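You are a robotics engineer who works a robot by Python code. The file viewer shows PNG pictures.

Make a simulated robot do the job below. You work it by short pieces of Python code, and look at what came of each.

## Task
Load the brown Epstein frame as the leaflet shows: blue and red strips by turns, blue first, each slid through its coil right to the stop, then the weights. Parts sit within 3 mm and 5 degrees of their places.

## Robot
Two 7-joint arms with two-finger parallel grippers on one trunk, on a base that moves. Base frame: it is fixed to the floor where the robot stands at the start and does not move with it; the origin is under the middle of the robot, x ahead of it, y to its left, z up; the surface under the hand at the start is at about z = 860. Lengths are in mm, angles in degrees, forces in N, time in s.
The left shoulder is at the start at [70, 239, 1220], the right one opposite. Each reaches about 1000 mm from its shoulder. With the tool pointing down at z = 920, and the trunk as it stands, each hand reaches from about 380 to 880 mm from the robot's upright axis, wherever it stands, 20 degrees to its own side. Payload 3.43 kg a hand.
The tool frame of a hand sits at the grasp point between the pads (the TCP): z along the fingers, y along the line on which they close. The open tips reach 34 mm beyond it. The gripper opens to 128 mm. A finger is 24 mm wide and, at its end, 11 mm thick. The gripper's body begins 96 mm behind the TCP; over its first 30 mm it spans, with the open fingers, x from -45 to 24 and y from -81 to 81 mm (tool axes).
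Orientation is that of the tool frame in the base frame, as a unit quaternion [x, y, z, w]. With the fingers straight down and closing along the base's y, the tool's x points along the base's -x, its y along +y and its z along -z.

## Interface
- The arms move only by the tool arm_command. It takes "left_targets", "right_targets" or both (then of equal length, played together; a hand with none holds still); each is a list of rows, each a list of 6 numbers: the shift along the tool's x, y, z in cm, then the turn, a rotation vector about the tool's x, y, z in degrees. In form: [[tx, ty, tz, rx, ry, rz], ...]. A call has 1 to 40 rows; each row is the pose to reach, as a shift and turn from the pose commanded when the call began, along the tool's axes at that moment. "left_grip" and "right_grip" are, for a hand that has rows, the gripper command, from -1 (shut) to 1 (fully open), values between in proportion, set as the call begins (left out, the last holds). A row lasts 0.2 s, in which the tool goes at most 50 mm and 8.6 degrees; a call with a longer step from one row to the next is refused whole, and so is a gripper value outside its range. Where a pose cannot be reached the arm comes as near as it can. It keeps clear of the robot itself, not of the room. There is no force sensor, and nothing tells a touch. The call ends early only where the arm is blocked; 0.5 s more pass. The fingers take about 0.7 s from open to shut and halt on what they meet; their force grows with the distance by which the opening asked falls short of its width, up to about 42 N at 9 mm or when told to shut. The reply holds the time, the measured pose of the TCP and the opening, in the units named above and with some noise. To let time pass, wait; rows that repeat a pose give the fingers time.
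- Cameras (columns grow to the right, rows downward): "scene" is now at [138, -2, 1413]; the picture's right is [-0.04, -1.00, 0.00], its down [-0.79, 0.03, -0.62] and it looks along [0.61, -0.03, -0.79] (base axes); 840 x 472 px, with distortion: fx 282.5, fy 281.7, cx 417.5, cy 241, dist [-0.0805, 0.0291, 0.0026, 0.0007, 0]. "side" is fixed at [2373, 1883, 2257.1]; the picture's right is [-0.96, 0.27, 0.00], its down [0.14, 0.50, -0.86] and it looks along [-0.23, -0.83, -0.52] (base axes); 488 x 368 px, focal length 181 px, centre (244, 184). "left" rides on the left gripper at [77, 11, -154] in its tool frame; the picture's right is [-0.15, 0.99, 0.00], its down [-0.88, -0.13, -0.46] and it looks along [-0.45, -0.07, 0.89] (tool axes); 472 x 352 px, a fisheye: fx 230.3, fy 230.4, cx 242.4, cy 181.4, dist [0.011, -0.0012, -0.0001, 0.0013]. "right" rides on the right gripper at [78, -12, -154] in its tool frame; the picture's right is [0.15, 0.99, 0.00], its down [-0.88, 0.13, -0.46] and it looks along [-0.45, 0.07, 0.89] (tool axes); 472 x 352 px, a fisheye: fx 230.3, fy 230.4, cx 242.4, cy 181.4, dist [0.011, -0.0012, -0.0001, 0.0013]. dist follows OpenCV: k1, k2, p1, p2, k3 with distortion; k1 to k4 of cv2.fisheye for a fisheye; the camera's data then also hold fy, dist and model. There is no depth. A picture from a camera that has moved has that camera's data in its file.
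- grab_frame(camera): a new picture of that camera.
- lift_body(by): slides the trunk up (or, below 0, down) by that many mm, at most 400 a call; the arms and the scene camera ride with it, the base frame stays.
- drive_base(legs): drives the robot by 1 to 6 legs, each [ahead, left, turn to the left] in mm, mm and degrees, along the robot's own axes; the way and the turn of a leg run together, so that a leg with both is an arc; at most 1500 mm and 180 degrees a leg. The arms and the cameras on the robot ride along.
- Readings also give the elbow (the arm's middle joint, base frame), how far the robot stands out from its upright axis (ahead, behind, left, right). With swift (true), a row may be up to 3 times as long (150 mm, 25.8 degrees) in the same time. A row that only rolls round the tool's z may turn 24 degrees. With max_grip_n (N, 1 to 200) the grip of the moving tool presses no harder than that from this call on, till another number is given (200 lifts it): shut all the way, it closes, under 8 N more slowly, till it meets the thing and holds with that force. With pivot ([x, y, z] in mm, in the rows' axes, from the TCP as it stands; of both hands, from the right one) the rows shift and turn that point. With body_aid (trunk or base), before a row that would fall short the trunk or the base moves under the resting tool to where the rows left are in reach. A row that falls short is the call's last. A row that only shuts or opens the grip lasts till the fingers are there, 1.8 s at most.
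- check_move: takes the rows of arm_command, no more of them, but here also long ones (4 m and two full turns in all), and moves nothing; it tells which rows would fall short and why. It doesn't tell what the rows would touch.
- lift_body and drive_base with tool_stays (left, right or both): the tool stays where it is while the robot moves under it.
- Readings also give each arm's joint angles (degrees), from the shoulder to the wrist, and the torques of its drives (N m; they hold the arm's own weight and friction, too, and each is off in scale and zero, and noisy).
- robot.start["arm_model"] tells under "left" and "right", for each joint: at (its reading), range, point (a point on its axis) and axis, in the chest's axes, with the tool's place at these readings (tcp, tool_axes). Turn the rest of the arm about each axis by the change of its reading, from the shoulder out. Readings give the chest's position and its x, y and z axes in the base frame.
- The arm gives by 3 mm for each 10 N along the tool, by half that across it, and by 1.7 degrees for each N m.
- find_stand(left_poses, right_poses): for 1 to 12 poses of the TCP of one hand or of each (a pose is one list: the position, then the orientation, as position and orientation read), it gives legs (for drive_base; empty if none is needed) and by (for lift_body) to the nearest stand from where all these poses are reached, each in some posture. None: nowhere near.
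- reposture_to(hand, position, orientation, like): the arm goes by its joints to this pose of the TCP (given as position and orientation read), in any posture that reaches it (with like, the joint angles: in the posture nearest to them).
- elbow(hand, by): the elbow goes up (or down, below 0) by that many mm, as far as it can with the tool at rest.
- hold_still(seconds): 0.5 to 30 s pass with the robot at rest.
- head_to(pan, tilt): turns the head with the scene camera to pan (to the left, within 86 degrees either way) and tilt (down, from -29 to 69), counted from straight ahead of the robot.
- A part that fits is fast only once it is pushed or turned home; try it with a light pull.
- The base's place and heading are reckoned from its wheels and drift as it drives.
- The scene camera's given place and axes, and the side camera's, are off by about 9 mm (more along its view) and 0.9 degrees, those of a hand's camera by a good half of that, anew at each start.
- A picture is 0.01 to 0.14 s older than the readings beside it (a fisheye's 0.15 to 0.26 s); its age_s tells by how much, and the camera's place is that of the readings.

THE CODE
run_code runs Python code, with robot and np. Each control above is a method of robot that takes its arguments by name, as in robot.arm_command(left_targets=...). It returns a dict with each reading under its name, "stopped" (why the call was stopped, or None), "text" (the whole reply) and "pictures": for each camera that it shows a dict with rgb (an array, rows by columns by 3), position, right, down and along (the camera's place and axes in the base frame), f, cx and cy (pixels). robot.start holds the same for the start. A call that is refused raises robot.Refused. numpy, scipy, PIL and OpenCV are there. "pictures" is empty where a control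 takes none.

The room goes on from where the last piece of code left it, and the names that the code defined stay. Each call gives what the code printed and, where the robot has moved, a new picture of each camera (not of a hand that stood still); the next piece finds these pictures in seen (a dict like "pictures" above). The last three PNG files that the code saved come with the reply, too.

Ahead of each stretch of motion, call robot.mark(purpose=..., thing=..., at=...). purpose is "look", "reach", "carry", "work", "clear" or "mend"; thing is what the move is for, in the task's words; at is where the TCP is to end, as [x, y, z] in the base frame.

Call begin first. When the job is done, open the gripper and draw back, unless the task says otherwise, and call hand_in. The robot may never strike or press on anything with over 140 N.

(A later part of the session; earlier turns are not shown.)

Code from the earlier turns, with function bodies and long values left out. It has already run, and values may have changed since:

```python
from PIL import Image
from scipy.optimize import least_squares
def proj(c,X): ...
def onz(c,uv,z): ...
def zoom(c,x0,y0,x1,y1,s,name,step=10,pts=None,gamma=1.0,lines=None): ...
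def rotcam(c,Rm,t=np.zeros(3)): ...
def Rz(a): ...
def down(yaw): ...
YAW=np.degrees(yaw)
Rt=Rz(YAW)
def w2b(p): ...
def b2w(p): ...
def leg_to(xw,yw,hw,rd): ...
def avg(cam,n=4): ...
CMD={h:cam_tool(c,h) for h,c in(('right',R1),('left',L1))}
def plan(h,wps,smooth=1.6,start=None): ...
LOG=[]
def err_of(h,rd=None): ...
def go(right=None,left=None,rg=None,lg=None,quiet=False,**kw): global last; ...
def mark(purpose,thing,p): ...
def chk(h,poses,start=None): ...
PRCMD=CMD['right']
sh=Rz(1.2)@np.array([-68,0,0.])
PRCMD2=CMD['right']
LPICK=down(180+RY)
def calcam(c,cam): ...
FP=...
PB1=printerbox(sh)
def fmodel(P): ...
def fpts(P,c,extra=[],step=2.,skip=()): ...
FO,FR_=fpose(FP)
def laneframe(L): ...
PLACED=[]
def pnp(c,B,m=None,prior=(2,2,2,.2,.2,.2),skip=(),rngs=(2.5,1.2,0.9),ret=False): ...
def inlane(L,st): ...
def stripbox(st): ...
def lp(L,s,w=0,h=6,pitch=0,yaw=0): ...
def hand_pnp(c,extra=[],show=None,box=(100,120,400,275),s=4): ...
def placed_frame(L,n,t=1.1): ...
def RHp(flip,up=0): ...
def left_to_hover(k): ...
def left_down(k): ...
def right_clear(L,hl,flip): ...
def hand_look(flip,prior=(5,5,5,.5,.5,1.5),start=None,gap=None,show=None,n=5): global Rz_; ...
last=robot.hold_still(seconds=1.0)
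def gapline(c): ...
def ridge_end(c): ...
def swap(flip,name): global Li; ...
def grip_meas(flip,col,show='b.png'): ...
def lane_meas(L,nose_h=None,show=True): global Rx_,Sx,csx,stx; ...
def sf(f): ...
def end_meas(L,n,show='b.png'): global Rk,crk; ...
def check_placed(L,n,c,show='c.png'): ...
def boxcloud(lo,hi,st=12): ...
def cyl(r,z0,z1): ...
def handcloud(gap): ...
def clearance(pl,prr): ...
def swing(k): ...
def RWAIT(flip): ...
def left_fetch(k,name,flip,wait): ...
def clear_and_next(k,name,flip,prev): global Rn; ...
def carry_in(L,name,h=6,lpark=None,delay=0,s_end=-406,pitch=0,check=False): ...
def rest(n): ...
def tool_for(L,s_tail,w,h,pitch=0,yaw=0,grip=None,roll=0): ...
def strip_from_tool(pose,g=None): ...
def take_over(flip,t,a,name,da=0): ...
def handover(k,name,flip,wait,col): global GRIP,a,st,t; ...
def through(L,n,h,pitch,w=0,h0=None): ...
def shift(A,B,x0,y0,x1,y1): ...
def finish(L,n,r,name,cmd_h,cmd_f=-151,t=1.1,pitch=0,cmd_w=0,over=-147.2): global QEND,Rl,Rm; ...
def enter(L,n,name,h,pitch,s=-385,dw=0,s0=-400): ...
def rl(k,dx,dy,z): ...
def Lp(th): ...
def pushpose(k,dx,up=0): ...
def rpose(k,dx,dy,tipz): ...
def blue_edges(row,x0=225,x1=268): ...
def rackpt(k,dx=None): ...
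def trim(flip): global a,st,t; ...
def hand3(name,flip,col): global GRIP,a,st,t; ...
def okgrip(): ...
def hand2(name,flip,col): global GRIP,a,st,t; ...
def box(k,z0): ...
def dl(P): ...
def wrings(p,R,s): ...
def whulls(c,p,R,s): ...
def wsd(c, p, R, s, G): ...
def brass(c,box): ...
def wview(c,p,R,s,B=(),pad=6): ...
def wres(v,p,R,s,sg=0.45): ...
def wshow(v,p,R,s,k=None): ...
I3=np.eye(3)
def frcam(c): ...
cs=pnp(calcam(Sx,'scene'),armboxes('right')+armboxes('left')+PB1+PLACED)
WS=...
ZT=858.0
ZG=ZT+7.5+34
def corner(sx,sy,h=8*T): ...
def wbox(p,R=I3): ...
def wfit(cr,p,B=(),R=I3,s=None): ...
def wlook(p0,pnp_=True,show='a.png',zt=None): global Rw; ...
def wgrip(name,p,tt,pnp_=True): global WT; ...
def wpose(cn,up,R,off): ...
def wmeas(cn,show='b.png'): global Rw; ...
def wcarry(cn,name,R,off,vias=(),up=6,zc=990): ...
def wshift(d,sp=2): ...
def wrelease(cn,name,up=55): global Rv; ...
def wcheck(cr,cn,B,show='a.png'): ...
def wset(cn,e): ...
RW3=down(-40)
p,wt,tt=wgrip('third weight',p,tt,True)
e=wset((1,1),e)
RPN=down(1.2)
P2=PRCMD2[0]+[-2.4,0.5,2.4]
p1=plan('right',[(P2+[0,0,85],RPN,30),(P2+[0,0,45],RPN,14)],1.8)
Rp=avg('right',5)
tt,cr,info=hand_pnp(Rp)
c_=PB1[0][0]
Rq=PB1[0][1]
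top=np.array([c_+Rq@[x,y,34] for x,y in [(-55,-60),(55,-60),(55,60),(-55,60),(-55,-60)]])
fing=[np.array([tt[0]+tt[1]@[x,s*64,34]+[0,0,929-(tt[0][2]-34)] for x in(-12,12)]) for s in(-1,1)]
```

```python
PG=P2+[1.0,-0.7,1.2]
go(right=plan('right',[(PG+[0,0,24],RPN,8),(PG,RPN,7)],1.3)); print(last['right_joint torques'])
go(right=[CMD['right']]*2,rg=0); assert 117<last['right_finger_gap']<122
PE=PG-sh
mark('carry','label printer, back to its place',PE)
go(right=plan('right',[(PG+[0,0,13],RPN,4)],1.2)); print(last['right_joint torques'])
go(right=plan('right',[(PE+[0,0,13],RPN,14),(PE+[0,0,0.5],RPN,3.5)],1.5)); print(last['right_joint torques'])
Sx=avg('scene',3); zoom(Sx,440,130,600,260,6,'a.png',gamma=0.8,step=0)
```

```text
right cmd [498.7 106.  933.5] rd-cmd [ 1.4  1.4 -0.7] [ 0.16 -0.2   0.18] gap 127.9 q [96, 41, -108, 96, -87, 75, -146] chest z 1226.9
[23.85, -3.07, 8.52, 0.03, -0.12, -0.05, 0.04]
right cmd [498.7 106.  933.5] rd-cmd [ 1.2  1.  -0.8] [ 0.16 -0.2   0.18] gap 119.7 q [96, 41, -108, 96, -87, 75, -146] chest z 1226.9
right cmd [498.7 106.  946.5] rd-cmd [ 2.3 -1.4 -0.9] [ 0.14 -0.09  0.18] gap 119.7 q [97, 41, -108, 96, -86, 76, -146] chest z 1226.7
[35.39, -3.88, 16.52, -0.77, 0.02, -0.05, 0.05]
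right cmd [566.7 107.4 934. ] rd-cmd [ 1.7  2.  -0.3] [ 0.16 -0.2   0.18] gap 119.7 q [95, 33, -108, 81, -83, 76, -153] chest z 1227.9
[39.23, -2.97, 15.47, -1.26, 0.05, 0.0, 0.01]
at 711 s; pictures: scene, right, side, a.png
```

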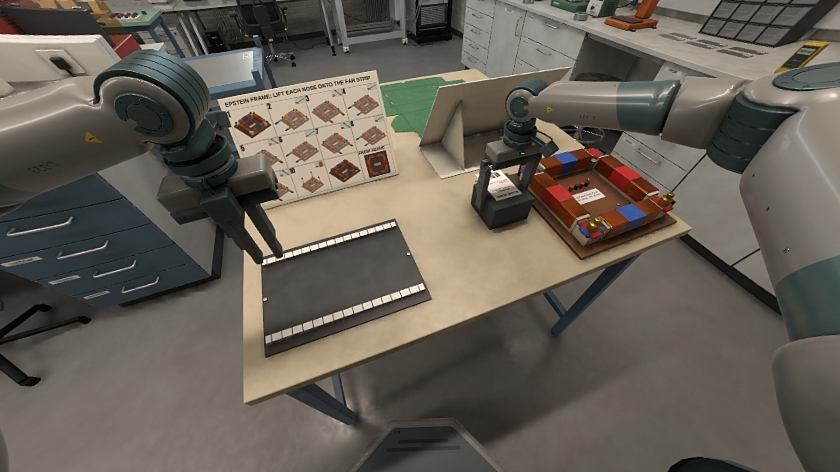

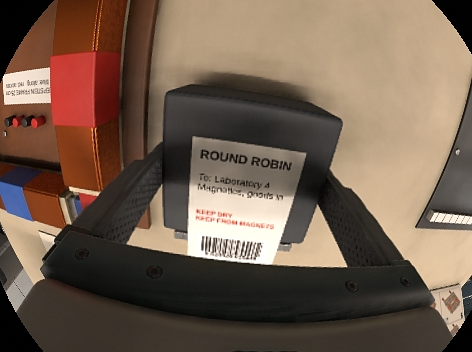

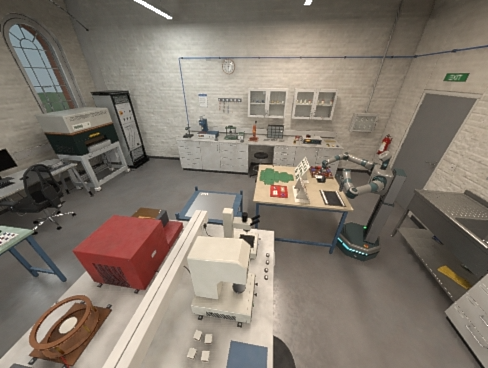

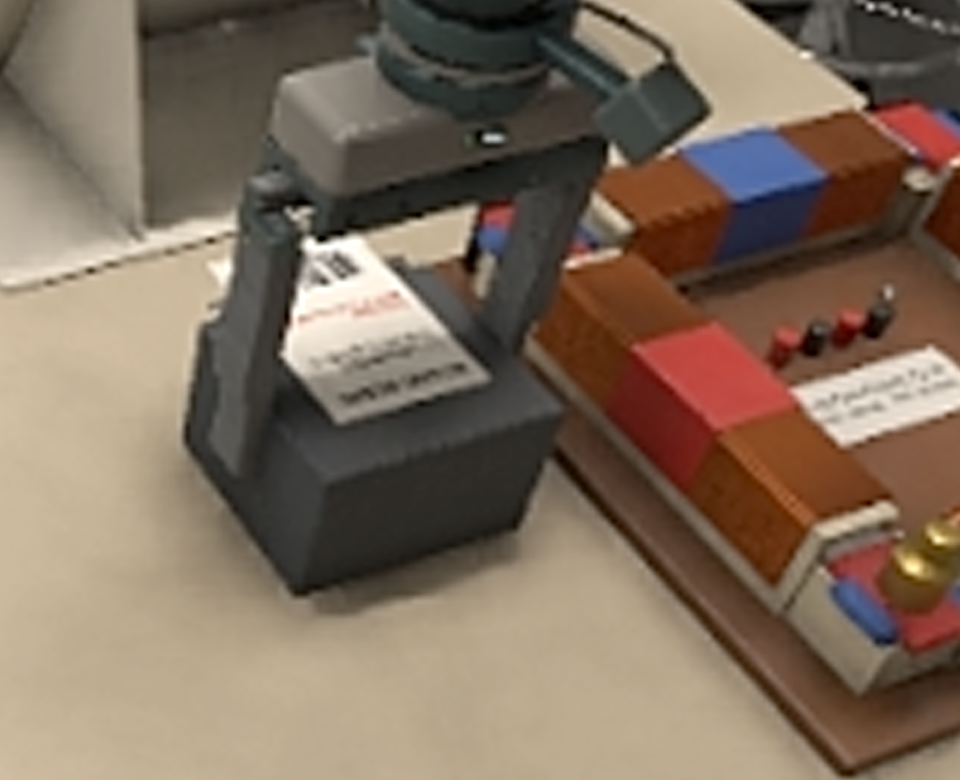

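```python
go(right=plan('right',[(PE+[0,0,-3.5],RPN,1.6)],1)); print(last['right_joint torques'])
if last['right_joint torques'][0]<35:
    mark('clear','label printer',PE+[0,0,90])
    go(right=[CMD['right']]*3+plan('right',[(PE+[0,0,36],RPN,9),(PE+[0,0,70],RPN,18)],1.3),rg=128); print(last['right_joint torques'])
    PB1=[(b[0]-sh,b[1],b[2]) for b in PB1]
    Rp=avg('right',5); tt,cr,info=hand_pnp(Rp); c_=PB1[0][0]
    top=np.array([c_+Rq@[x,y,34] for x,y in [(-55,-60),(55,-60),(55,60),(-55,60),(-55,-60)]])
    zoom(Rp,110,30,390,260,4,'a.png',gamma=0.8,step=20,lines=[proj(cr,dl(top))])
```

```text
right cmd [566.7 107.4 930. ] rd-cmd [2.  0.6 2. ] [0.   0.   0.07] gap 119.7 q [95, 33, -108, 80, -83, 76, -153] chest z 1227.0
[32.89, -1.56, 12.93, -0.4, 0.28, -0.48, -0.06]
right cmd [ 566.7  107.4 1003.5] rd-cmd [ 1.5  0.3 -1.1] [ 0.    0.   -0.07] gap 128.0 q [100, 33, -105, 81, -80, 82, -154] chest z 1226.2
[26.28, -4.31, 8.89, -1.31, 0.04, 0.1, -0.04]
at 715 s; pictures: scene, right, side, a.png
```

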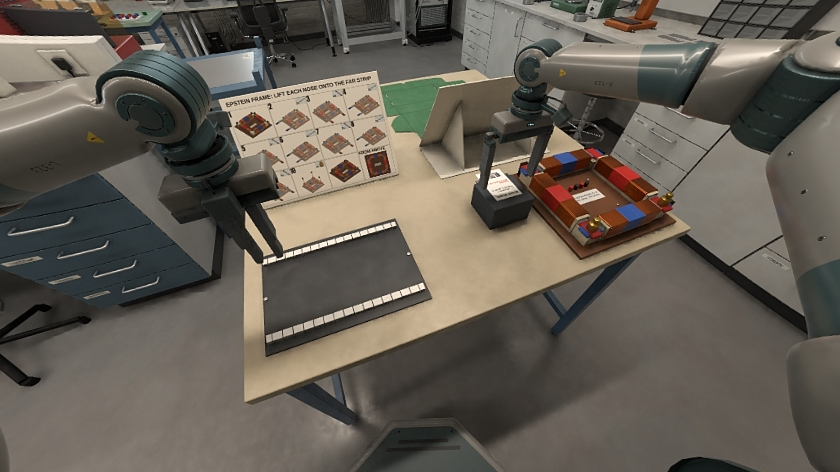

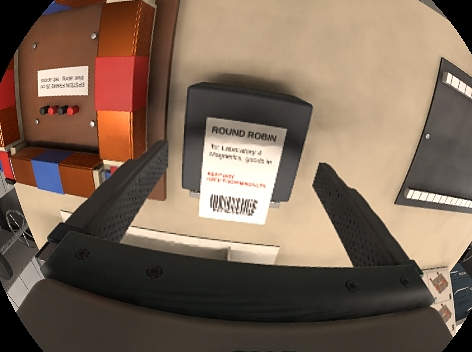

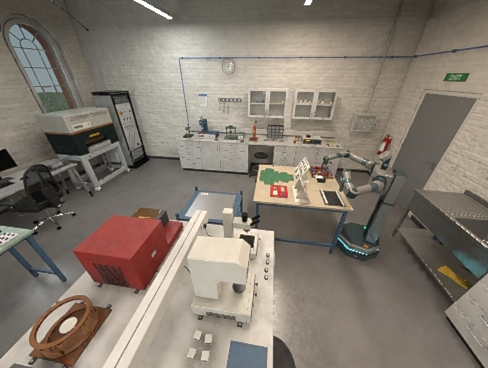

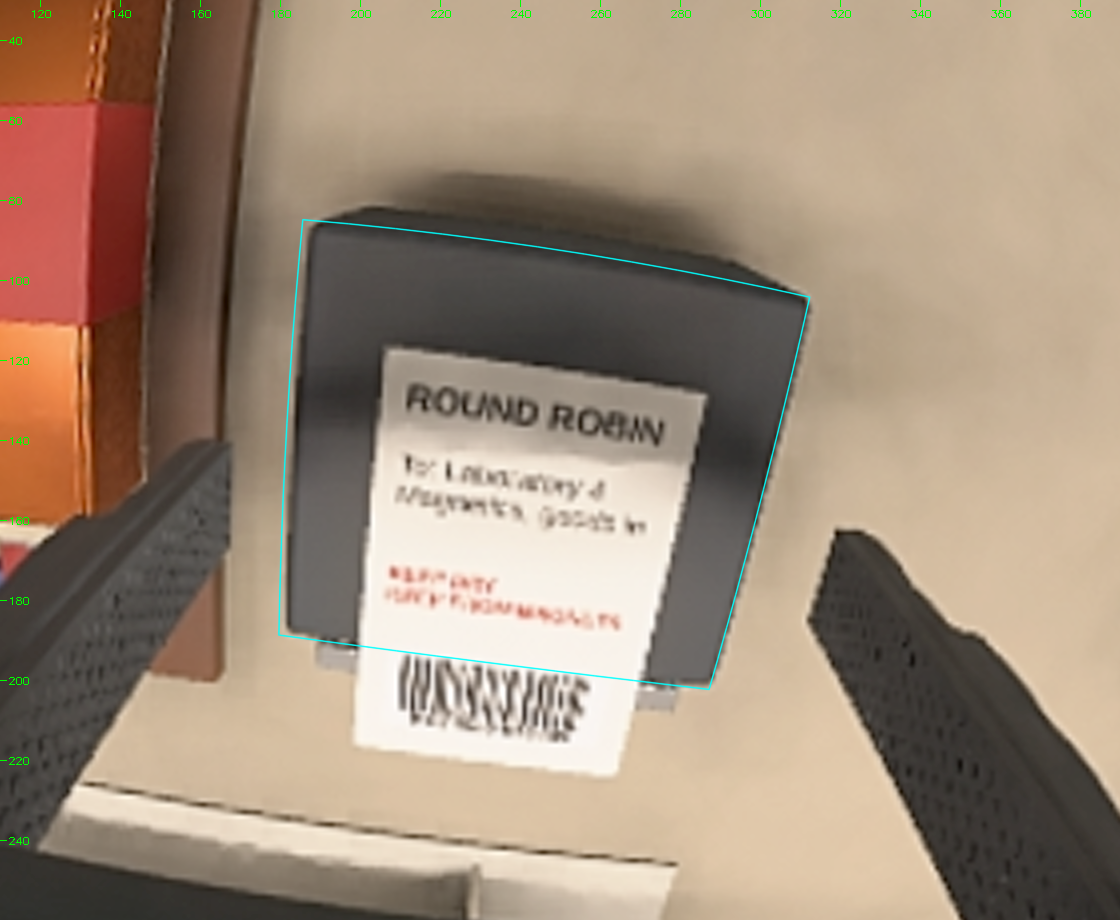

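```python
print(YAW,FP if not isinstance(FP,dict) else FP)
def basepose(rd):
    x,y,h=rd['robot x, y, heading']; return b2w(np.array([x,y,0.])),h-YAW
B0_,H0=basepose(last); print(B0_,H0)
def rel(a,l,z): return B0_+Rz(H0)@[a,l,0]+[0,0,z]
TR=(rel(440,-230,1130),down(H0-45)); TL=(rel(340,420,1130),LPICK)
pr_=plan('right',[(CMD['right'][0]+[-20,0,50],CMD['right'][1],25),(*TR,35)],1.8); pl_=plan('left',[(*TL,25)],1.6)
print(TR[0],TL[0],len(pr_),len(pl_)); chk('right',pr_); chk('left',pl_)
```

```text
-24.446656943574727 {'x': np.float64(519.7417500796976), 'y': np.float64(-160.528374217839), 'z': np.float64(901.118999983978), 'yaw': np.float64(1.1997397352100772), 'b': np.float64(16.93091322388357), 'tw': np.float64(19.84380700422794), 'th': np.float64(14.887916323472213), 'tl': np.float64(94.63375223607375), 'ti': 17.0, 'ih': 12.0, 'wl': np.float64(88.3058867321437), 'ww': np.float64(22.953691593819265), 'wh': np.float64(18.18317989287288), 'bl': np.float64(29.014814313633877), 'bw': np.float64(23.868714518148174), 'bh': np.float64(19.981821229691406), 'ph': np.float64(170.00622060815797), 'pz': np.float64(-33.97128620774646), 'lx': np.float64(20.181239818516445), 'ly': np.float64(52.702746138917895), 's0': np.float64(150.87721762541636), 's1': np.float64(159.74147900125197), 'sw': np.float64(11.538707908723392), 'sh': np.float64(11.573442217037847), 'wb': -25.0, 'tz': np.float64(-43.226163992199005)}
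[-25.08589329 551.01881815   0.        ] -18.553343056425273
[ 318.86324536  192.96995274 1130.        ] [ 430.88228501  841.00678407 1130.        ] 13 10
every row is in reach
every row is in reach
at 715 s; pictures: scene, side
```

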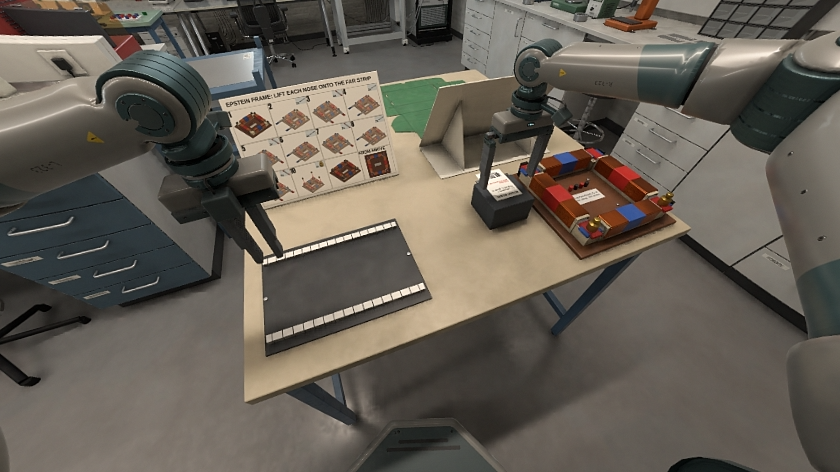

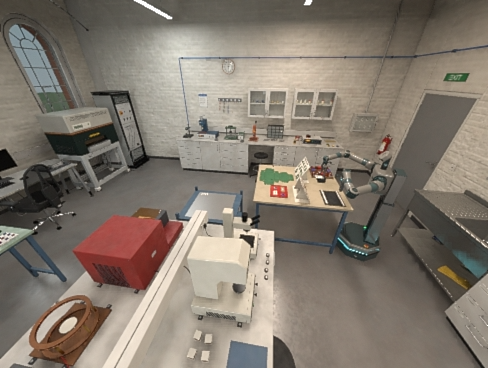

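```python
print('left bench corner',onz(cs,np.array([(62.,172),(163,42)]),900).round(),'cabinet foot',onz(cs,np.array([(118.,305),(220,277)]),0).round())
print('elbows',b2w(last['left_elbow']).round(),b2w(last['right_elbow']).round(),last['stands out'])
def simlegs(legs,rd):
    x,y,h=rd['robot x, y, heading']; out=[]
    for a,l,t in legs:
        for i in range(40):
            d=Rz(h+t/80)@[a/40,l/40,0]; x+=d[0]; y+=d[1]; h+=t/40; out.append(np.r_[b2w(np.array([x,y,0.]))[:2],h-YAW])
    return np.array(out)
WPS=[(-140,-330,5),(340,-860,88),(850,-790,90)]
rd=last; legs=[]
for xw,yw,hw in WPS:
    legs.append(leg_to(xw,yw,hw,rd)); pb=w2b([xw,yw,0]); rd={'robot x, y, heading':[pb[0],pb[1],hw+YAW]}
tr=simlegs(legs,last); print(legs); print(tr[9::10].round())
def dtab(p): return np.hypot(max(301-p[0],0,p[0]-1550),max(-365-p[1],0,p[1]-777))
print('min to table',min(dtab(p) for p in tr[8:]),'min to leg',min(np.hypot(p[0]-369,p[1]+318) for p in tr),'min Y',tr[:,1].min(),'min X',tr[:,0].min())
```

```text
left bench corner [[1192. 1347.  900.]
 [2757. 1383.  900.]] cabinet foot [[1368. 1928.    0.]
 [1360. 1357.    0.]]
elbows [ 480.  979. 1218.] [ 250.  -17. 1282.] [758.0, 299.0, 648.0, 530.0]
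[[np.float64(-10.2), np.float64(-894.7), np.float64(23.55)], [np.float64(-59.1), np.float64(-779.4), np.float64(83.0)], [np.float64(78.9), np.float64(-508.7), np.float64(2.0)]]
[[ -88.  336.  -13.]
 [-128.  116.   -7.]
 [-145. -106.   -1.]
 [-140. -330.    5.]
 [-103. -521.   26.]
 [  -0. -686.   46.]
 [ 154. -804.   67.]
 [ 340. -860.   88.]
 [ 468. -844.   88.]
 [ 595. -827.   89.]
 [ 723. -809.   89.]
 [ 850. -790.   90.]]
min to table 383.43630946483734 min to leg 509.1437143041106 min Y -860.0784210612053 min X -146.23822347212817
at 715 s; pictures: none, as the robot has not moved
```

```python
mark('reach','fourth weight',np.array([1311,-327,ZG]))
go(right=pr_,left=pl_,rg=44); print(last['stands out'],b2w(last['left_elbow']).round(),b2w(last['right_elbow']).round())
def drive(legs):
    global last
    b0,h0=basepose(last)
    last=robot.drive_base(legs=[[float(v) for v in l] for l in legs]); print(last['stopped'],last['text'][:300])
    b1,h1=basepose(last); D=Rz(h1-h0)
    for h in('left','right'): CMD[h]=(b1+D@(CMD[h][0]-b0),D@CMD[h][1]); print(err_of(h))
    print('base',b1.round(),round(h1,1))
assert min(last['left_elbow'][2],last['right_elbow'][2])>1050
drive(legs)
```

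```text
right cmd [ 318.9  193.  1130. ] rd-cmd [ 2.5  2.9 -1.5] [ 0.08  0.22 -0.06] gap 44.3 q [124, 49, -107, 130, -67, 84, -59] chest z 1227.3
left cmd [ 430.9  841.  1130. ] rd-cmd [-0.5  0.   1.3] [ 0.03 -0.11 -0.19] gap 22.1 q [94, 85, -64, 137, -68, 109, 75] chest z 1227.3
[504.0, 299.0, 740.0, 621.0] [ 311. 1135. 1245.] [ 113.  -74. 1388.]
None clock: 730.2
left_position: [227.3, -634.3, 1131.2]
left_orientation: [0.746, 0.666, 0.001, -0.001]
left_finger_gap: 22.1
left_joint angles: [93.7, 85.0, -64.5, 136.7, -67.9, 109.2, 74.9]
left_joint torques: [12.76, 0.48, 5.87, -3.29, 0.02, 0.1, 0.1]
left_elbow: [-81.4, -715.4, 1248.1]
right_positio
left cmd [ 468.5 -483.7 1130. ] rd-cmd [1.  0.3 1.2] [ 0.15  0.06 -0.44] gap 22.1 q [94, 85, -64, 137, -68, 109, 75] chest z 1226.9
right cmd [1120.5 -397.9 1130. ] rd-cmd [ 0.3 -1.5 -0.5] [-0.16  0.03 -0.19] gap 44.3 q [124, 49, -107, 130, -67, 84, -59] chest z 1226.9
base [ 881. -833.    0.] 88.7
at 730 s; pictures: scene, right, left, side
```

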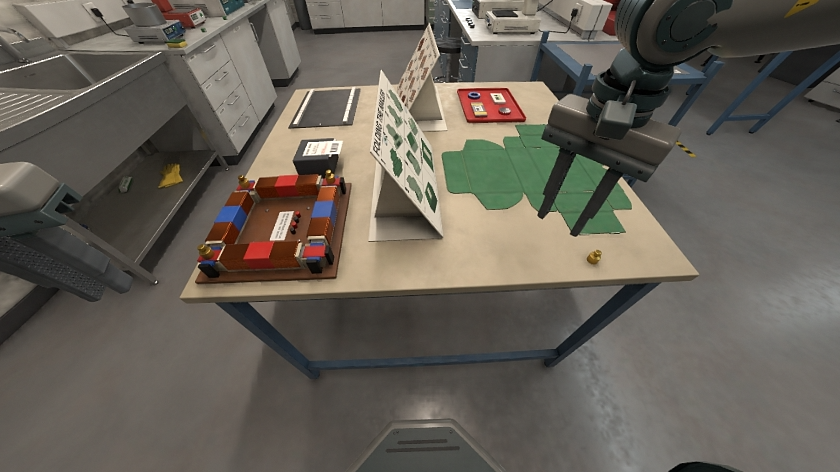

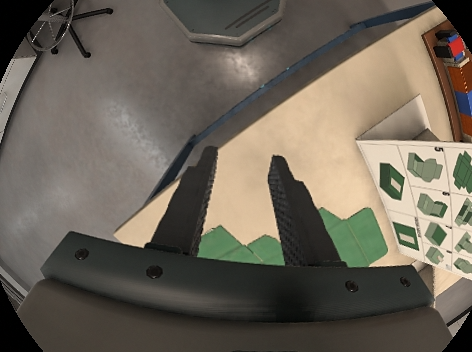

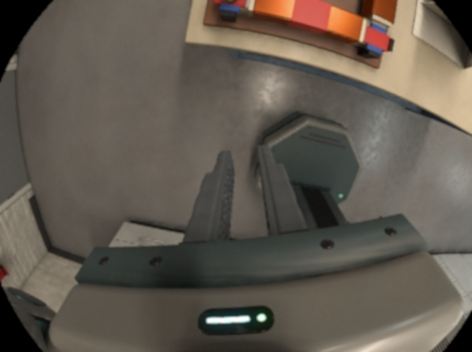

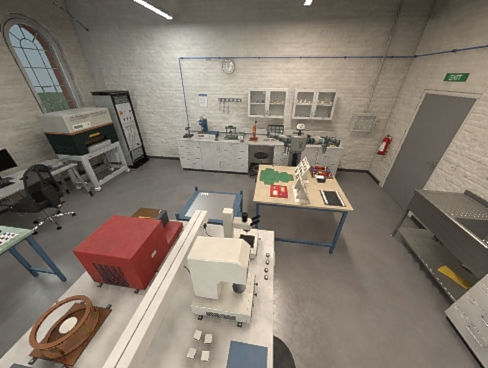

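```python
Sx=avg('scene',8); cs=calcam(Sx,'scene')
X3=np.array([FO+FR_@[x,y,FP['pz']] for x,y in [(-170,-170),(170,-170),(170,170)]]+[corner(-1,-1)+[0,0,17],corner(-1,1)+[0,0,17],corner(1,1)+[0,0,17]])
print(proj(cs,X3).round(1))
zoom(Sx,175,160,370,300,6,'a.png',gamma=0.8,step=10,pts=proj(cs,X3))
```

```text
[[188.4 282.5]
 [330.1 273.1]
 [343.8 180.2]
 [199.2 250.9]
 [235.7 181.4]
 [322.  174.7]]
at 730 s; pictures: a.png
```

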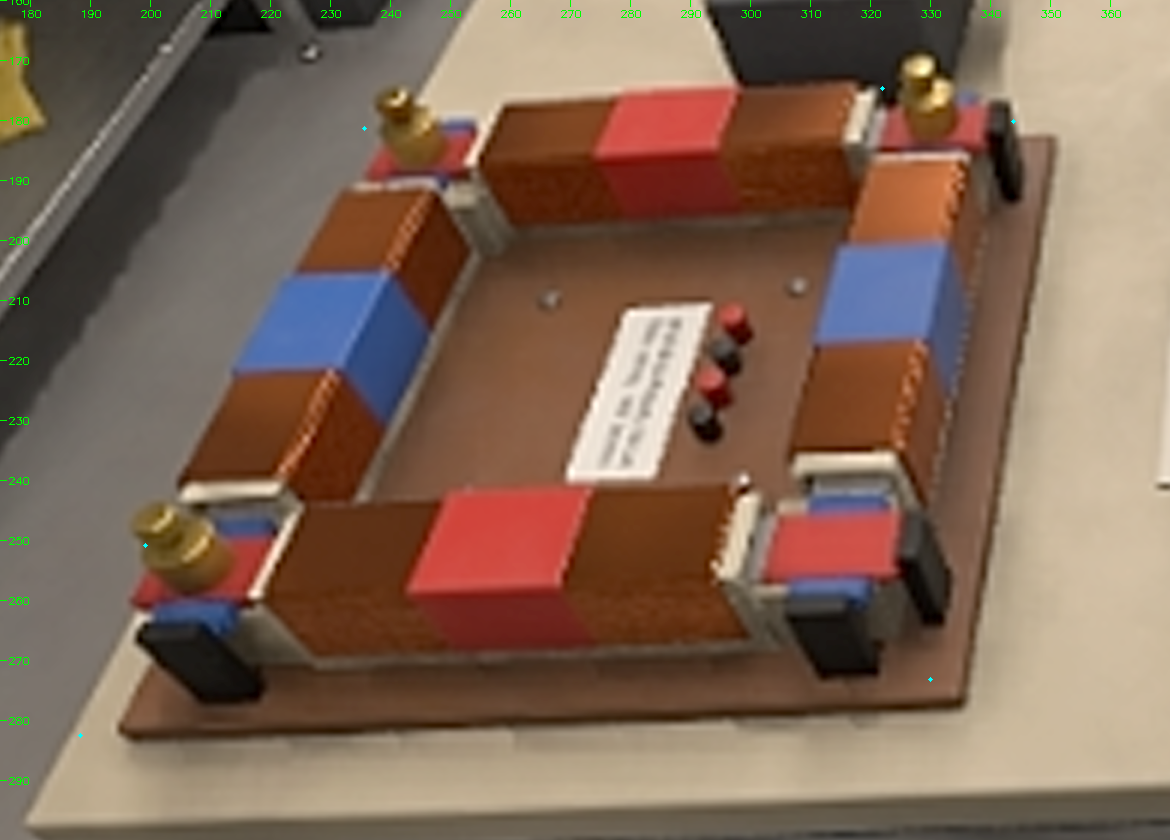

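```python
U=np.array([(194.5,281.8),(335.6,276.8),(351,182.6),(205,250.5),(243,181.5),(329.3,177)])
def movecam(c,d):
    D=Rz(d[2]); o=dict(c); o['position']=D@(c['position']-FO)+FO+[d[0],d[1],0]
    for k in('right','down','along'): o[k]=D@c[k]
    return o
d=least_squares(lambda d:(proj(movecam(cs,d),X3)-U).ravel(),[0,0,0]).x; print(d,(proj(movecam(cs,d),X3)-U).round(1))
cs1,info=pnp(movecam(cs,d),PB1+PLACED,ret=True,prior=(4,4,4,.4,.4,.4)); print(info)
Xf,T_,K,ok,tg=fpts(FP,cs1,PB1+PLACED,2.5); Xf=Xf[ok]
d=least_squares(lambda d:(proj(movecam(cs,d),Xf)-proj(cs1,Xf)).ravel(),d).x; print(d,np.abs(proj(movecam(cs,d),Xf)-proj(cs1,Xf)).mean())
# true W = D(odoW-FO)+FO+dxy
D=Rz(d[2]); tv=FO+[d[0],d[1],0]-D@FO
Rt=Rt@D.T; T0=-Rt@tv; YAW=YAW-d[2]
def w2b(p): return Rt@np.asarray(p,float)+T0
def b2w(p): return Rt.T@(np.asarray(p,float)-T0)
def toW(c): return rotcam(c,Rt,T0)
for h in CMD: CMD[h]=(D@CMD[h][0]+tv,D@CMD[h][1])
print(basepose(last)); print(err_of('right'))
cs=calcam(Sx,'scene'); cs1,info=pnp(cs,PB1+PLACED,ret=True); print(info)
p4=onz(cs,np.array([(594.,257)]),ZT+16)[0]; p4,v=wfit(cs,np.r_[p4[:2],ZT]); print(p4)
Image.fromarray(wshow(v,p4,I3,WS)).save('b.png')
Xf,T_,K,ok,tg=fpts(FP,cs1,PB1+PLACED,4); zoom(Sx,175,160,370,300,6,'a.png',gamma=0.8,step=10,pts=proj(cs1,Xf[ok]))
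```

```text
[-19.21293231   4.70349895   1.81799768] [[-0.6  0.4]
 [-0.3 -0.1]
 [ 0.3 -0.6]
 [ 0.2  0.5]
 [ 0.3 -0.3]
 [ 0.2 -0.7]]
(1272, 0.11, [0.53, 1.4, -0.25, -0.01, 0.03, 0.07])
[-17.7772453    3.29283983   1.73409848] 0.04359729473476725
(array([ 883.32730183, -818.26424512,    0.        ]), np.float64(90.48075542083643))
right cmd [1109.6 -376.3 1130. ] rd-cmd [ 0.4 -1.5 -0.5] [-0.16  0.03 -0.19] gap 44.3 q [124, 49, -107, 130, -67, 84, -59] chest z 1226.9
(1272, 0.11, [-0.28, -0.01, 0.86, -0.0, -0.01, 0.0])
[1309.61242647 -295.67408167  858.        ]
at 730 s; pictures: b.png, a.png
```

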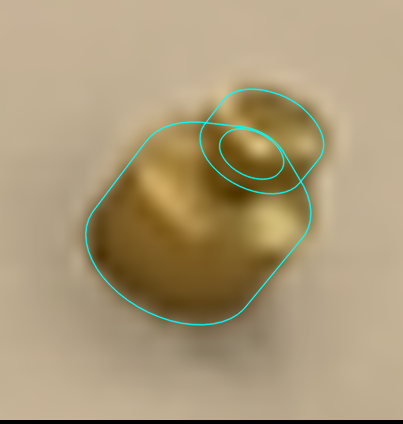

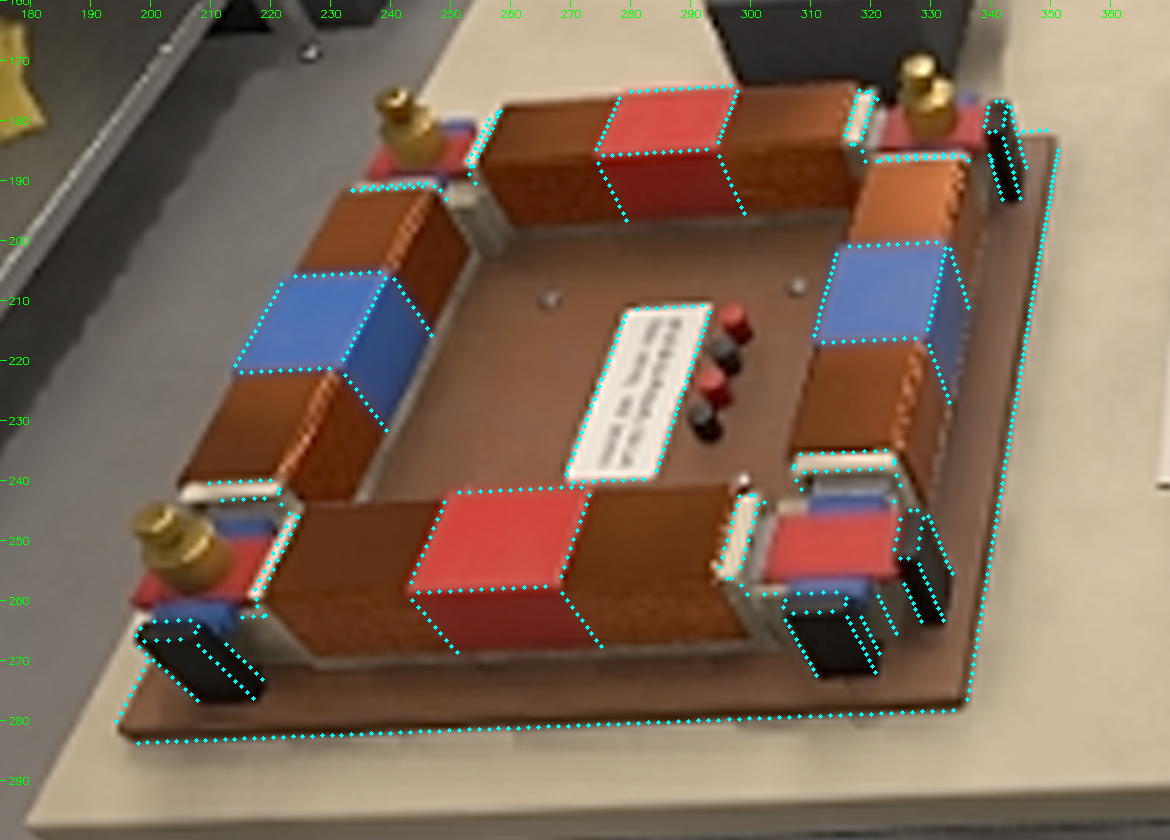

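```python
RW4=down(40)
p1=plan('right',[(np.r_[p4[:2],1010],RW4,34),(np.r_[p4[:2],ZG+75],RW4,22),(np.r_[p4[:2],ZG+42],RW4,14)],1.8); chk('right',p1)
mark('reach','fourth weight',np.r_[p4[:2],ZG])
go(right=p1)
p,wt,tt=wlook(p4,False)
assert np.hypot(*wt[:2])<9
p,wt,tt=wgrip('fourth weight',p,tt,False)
```

```text
every row is in reach
right cmd [1309.6 -295.7  941.5] rd-cmd [ 1.1 -3.4 -0.9] [-0.48  0.1  -0.15] gap 44.3 q [104, 68, -117, 112, -90, 75, -87] chest z 1229.1
weight at [1312.2 -293.5  858. ] in tool [-4.9  3.6 80.6] true-cmd [ 1.3 -3.1 -2.9] None
weight at [1313.8 -293.8  858. ] in tool [-1.7  0.7 43.2] true-cmd [ 2.1 -4.7 -1.2] None
right cmd [1310.9 -290.4  902.4] rd-cmd [ 2.3 -4.9  0.9] [-0.48  0.1  -0.15] gap 24.7 q [101, 66, -119, 110, -92, 71, -87] chest z 1229.2
weight at [1314. -294.  858.] in tool [-1.9  0.1 43.1] true-cmd [ 1.9 -4.6 -1.3] None
at 736 s; pictures: scene, right, side, a.png
```

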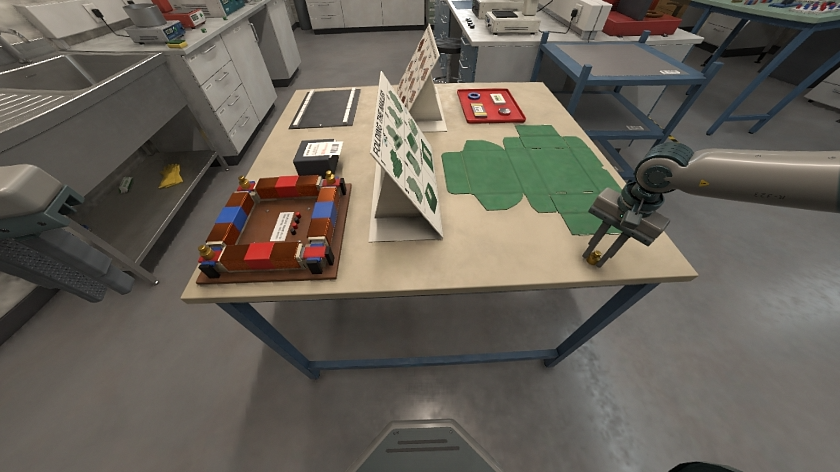

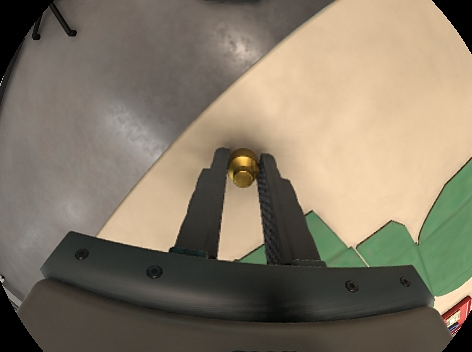

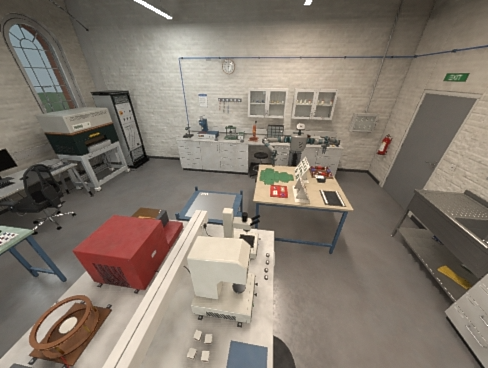

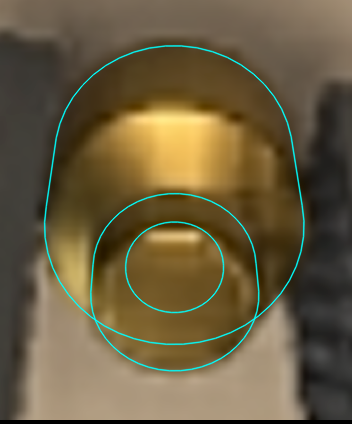

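```python
WT[2]=42.3; WT[0]=-1.7; RW5=down(1.2)
vias=[(np.array([1080,-410,1000.]),down(28),36),(np.array([750,-415,1000.]),down(6),36)]
c,R0c=CMD['right']; P=wpose((1,-1),8,RW5,(0,0,-2))[0]
pl=plan('right',[(c+[0,0,20],R0c,10),(np.r_[c[:2],985],R0c,24)]+vias+[(np.r_[P[:2],1000],RW5,28),(P+[0,0,16],RW5,14),(P,RW5,7)],1.7); print(len(pl)); chk('right',pl[:40])
if len(pl)<=40:
    mark('carry','fourth weight, onto its corner',P-[0,0,8]); go(right=pl); print(last['right_joint torques']); e=wmeas((1,-1))
```

```text
33
every row is in reach
right cmd [ 645.6 -283.1  962.2] rd-cmd [-0.  -0.7 -1.9] [-0.2  -0.17  0.02] gap 24.7 q [97, -16, -105, 70, -78, 77, -7] chest z 1228.0
[24.14, -0.94, 7.94, -1.8, -0.01, 0.01, -0.03]
weight base - corner [-2.42 -2.7   6.75] tilt [-0.39 -0.11 -0.06] (527, 0.14, [-0.48, -2.93, -0.16, 0.14, -0.19, -0.05])
at 743 s; pictures: scene, right, side, b.png
```

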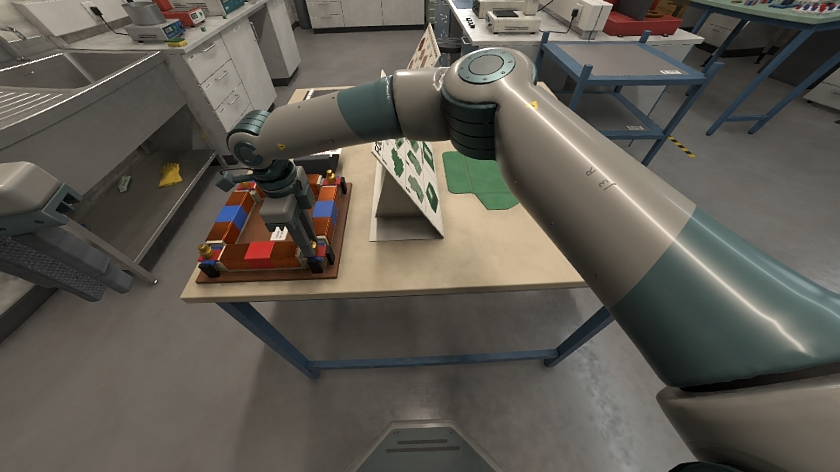

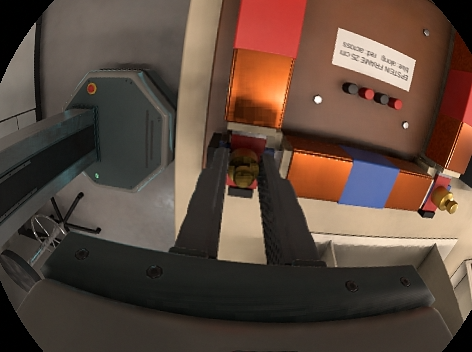

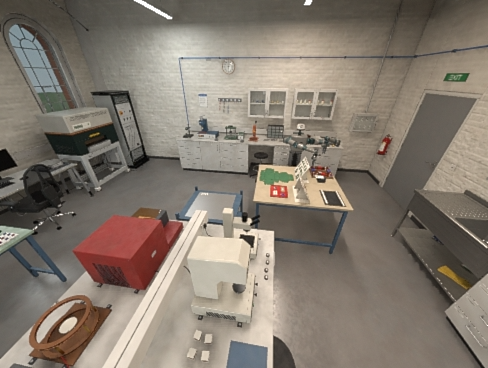

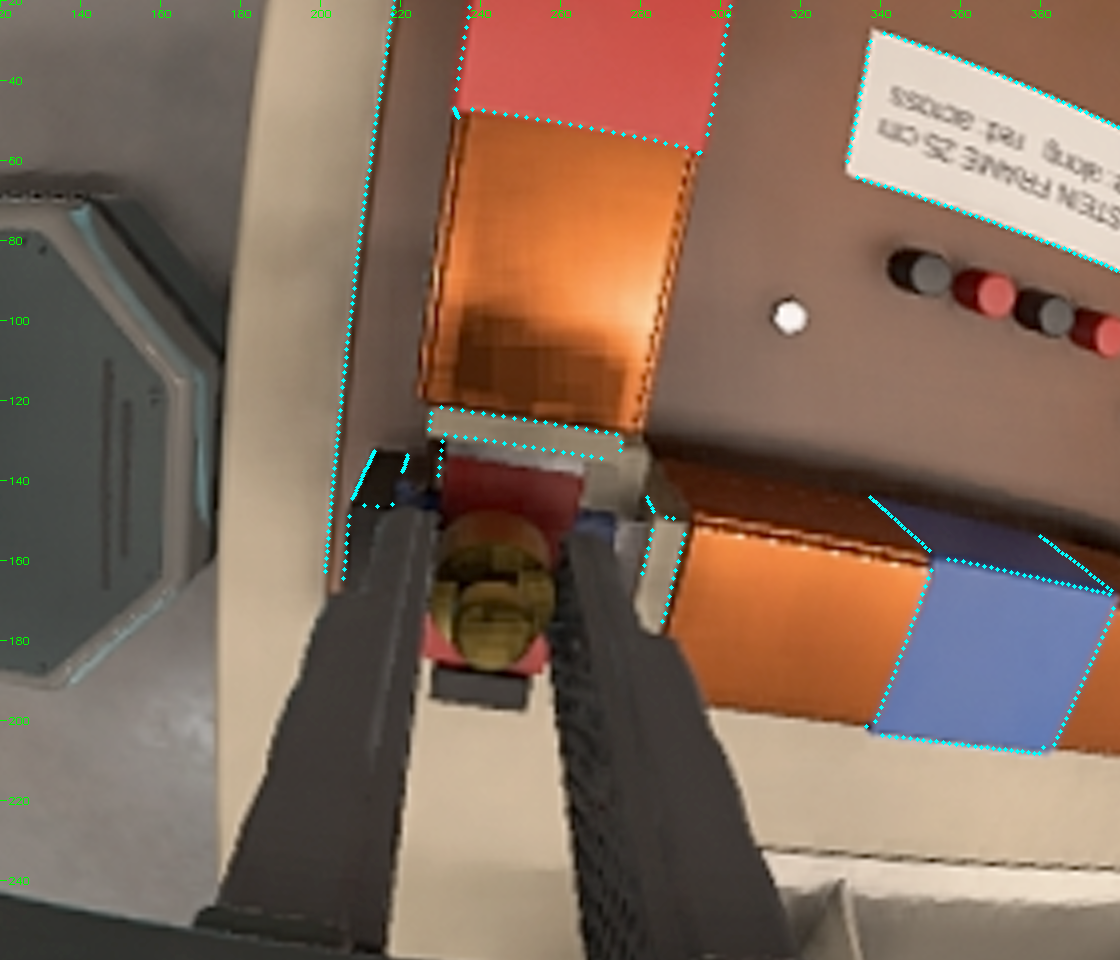

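```python
print('elbow',b2w(last['right_elbow']).round())
e=wset((1,-1),e)
```

```text
elbow [ 973. -352. 1268.]
weight base - corner [-1.73 -2.6   4.66] tilt [-0.39 -0.13 -0.06] (515, 0.13, [-1.38, -1.88, -2.33, 0.13, -0.19, -0.05])
weight base - corner [-0.08 -0.44  2.11] tilt [-0.48 -0.13 -0.06] (511, 0.15, [-0.47, -3.52, 0.29, 0.22, -0.18, -0.09])
[19.77, -1.27, 4.56, -1.38, -0.42, -0.14, 0.01]
weight base - corner [-0.05 -0.3   1.63] tilt [-0.47  0.   -0.04] (507, 0.15, [-0.4, -1.32, 0.06, 0.16, -0.16, -0.07])
at 746 s; pictures: scene, right, side, b.png
```

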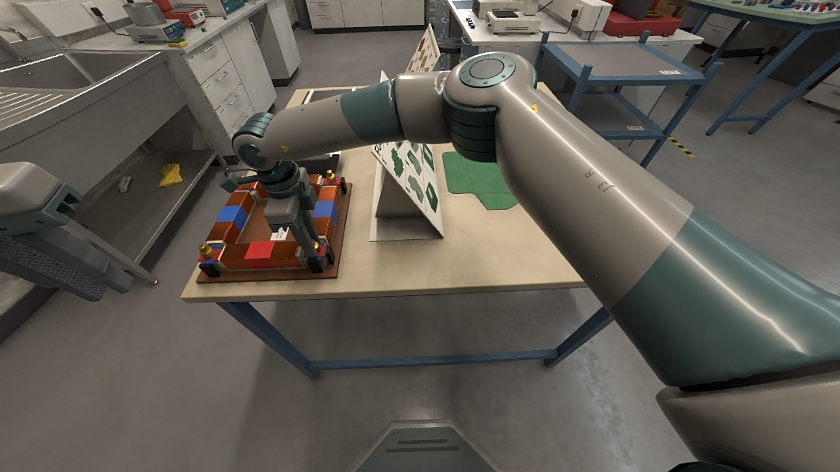

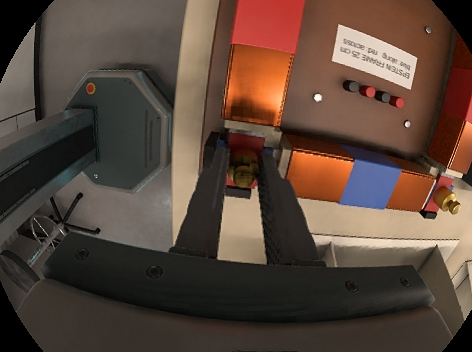

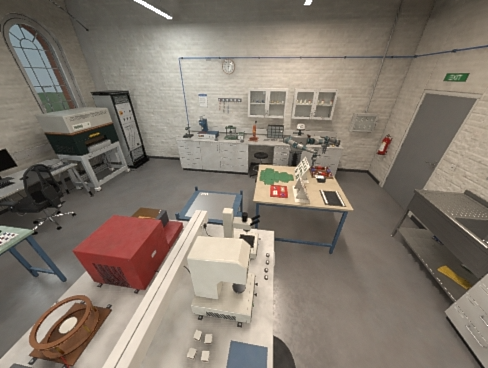

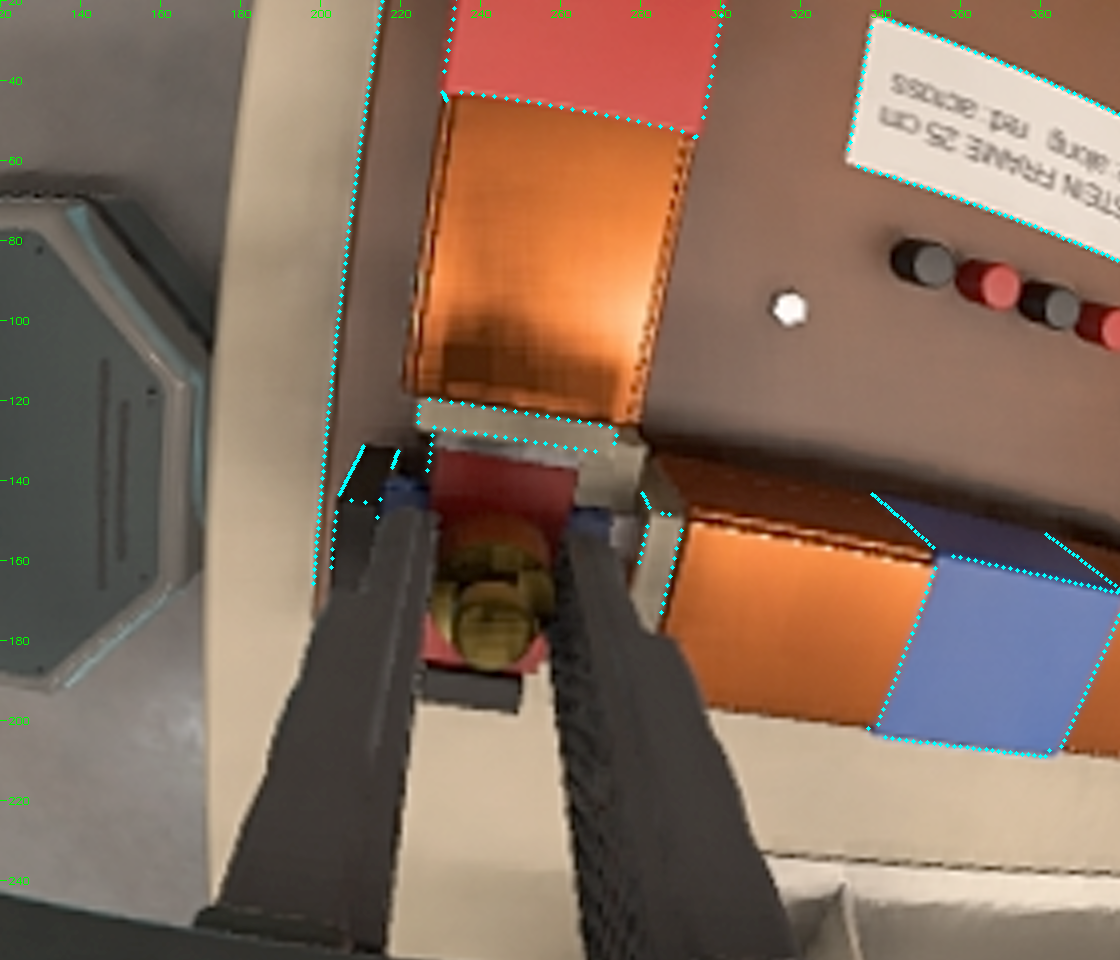

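```python
wrelease((1,-1),'fourth weight',up=70); PLACED.append(wbox(corner(1,-1)))
cr=Rv['cr']
for L,n in [('R1',7),('B1',6)]:
    o,R=laneframe(L); print(L)
def lline(L,s,h):
    o,R=laneframe(L); return np.array([o+R@[s,w,h] for w in np.linspace(-15,15,5)])
Ls=[proj(cr,lline(L,s,h)) for L,h in [('R1',8.8),('B1',7.7),('R0',8.8),('B0',7.7)] for s in(-149.7,-99.7,100.3,150.3)]
u=proj(cr,corner(1,-1)); a=zoom(Rv,u[0]-45,u[1]-40,u[0]+45,u[1]+40,8,None,gamma=0.6,step=0,lines=Ls); b=zoom(Rv,u[0]-45,u[1]-40,u[0]+45,u[1]+40,8,None,gamma=0.6,step=0)
Image.fromarray(np.hstack([a,b])).save('b.png')
```

```text
mm per px 1.13
R1
B1
at 748 s; pictures: scene, right, side, a.png, b.png
```

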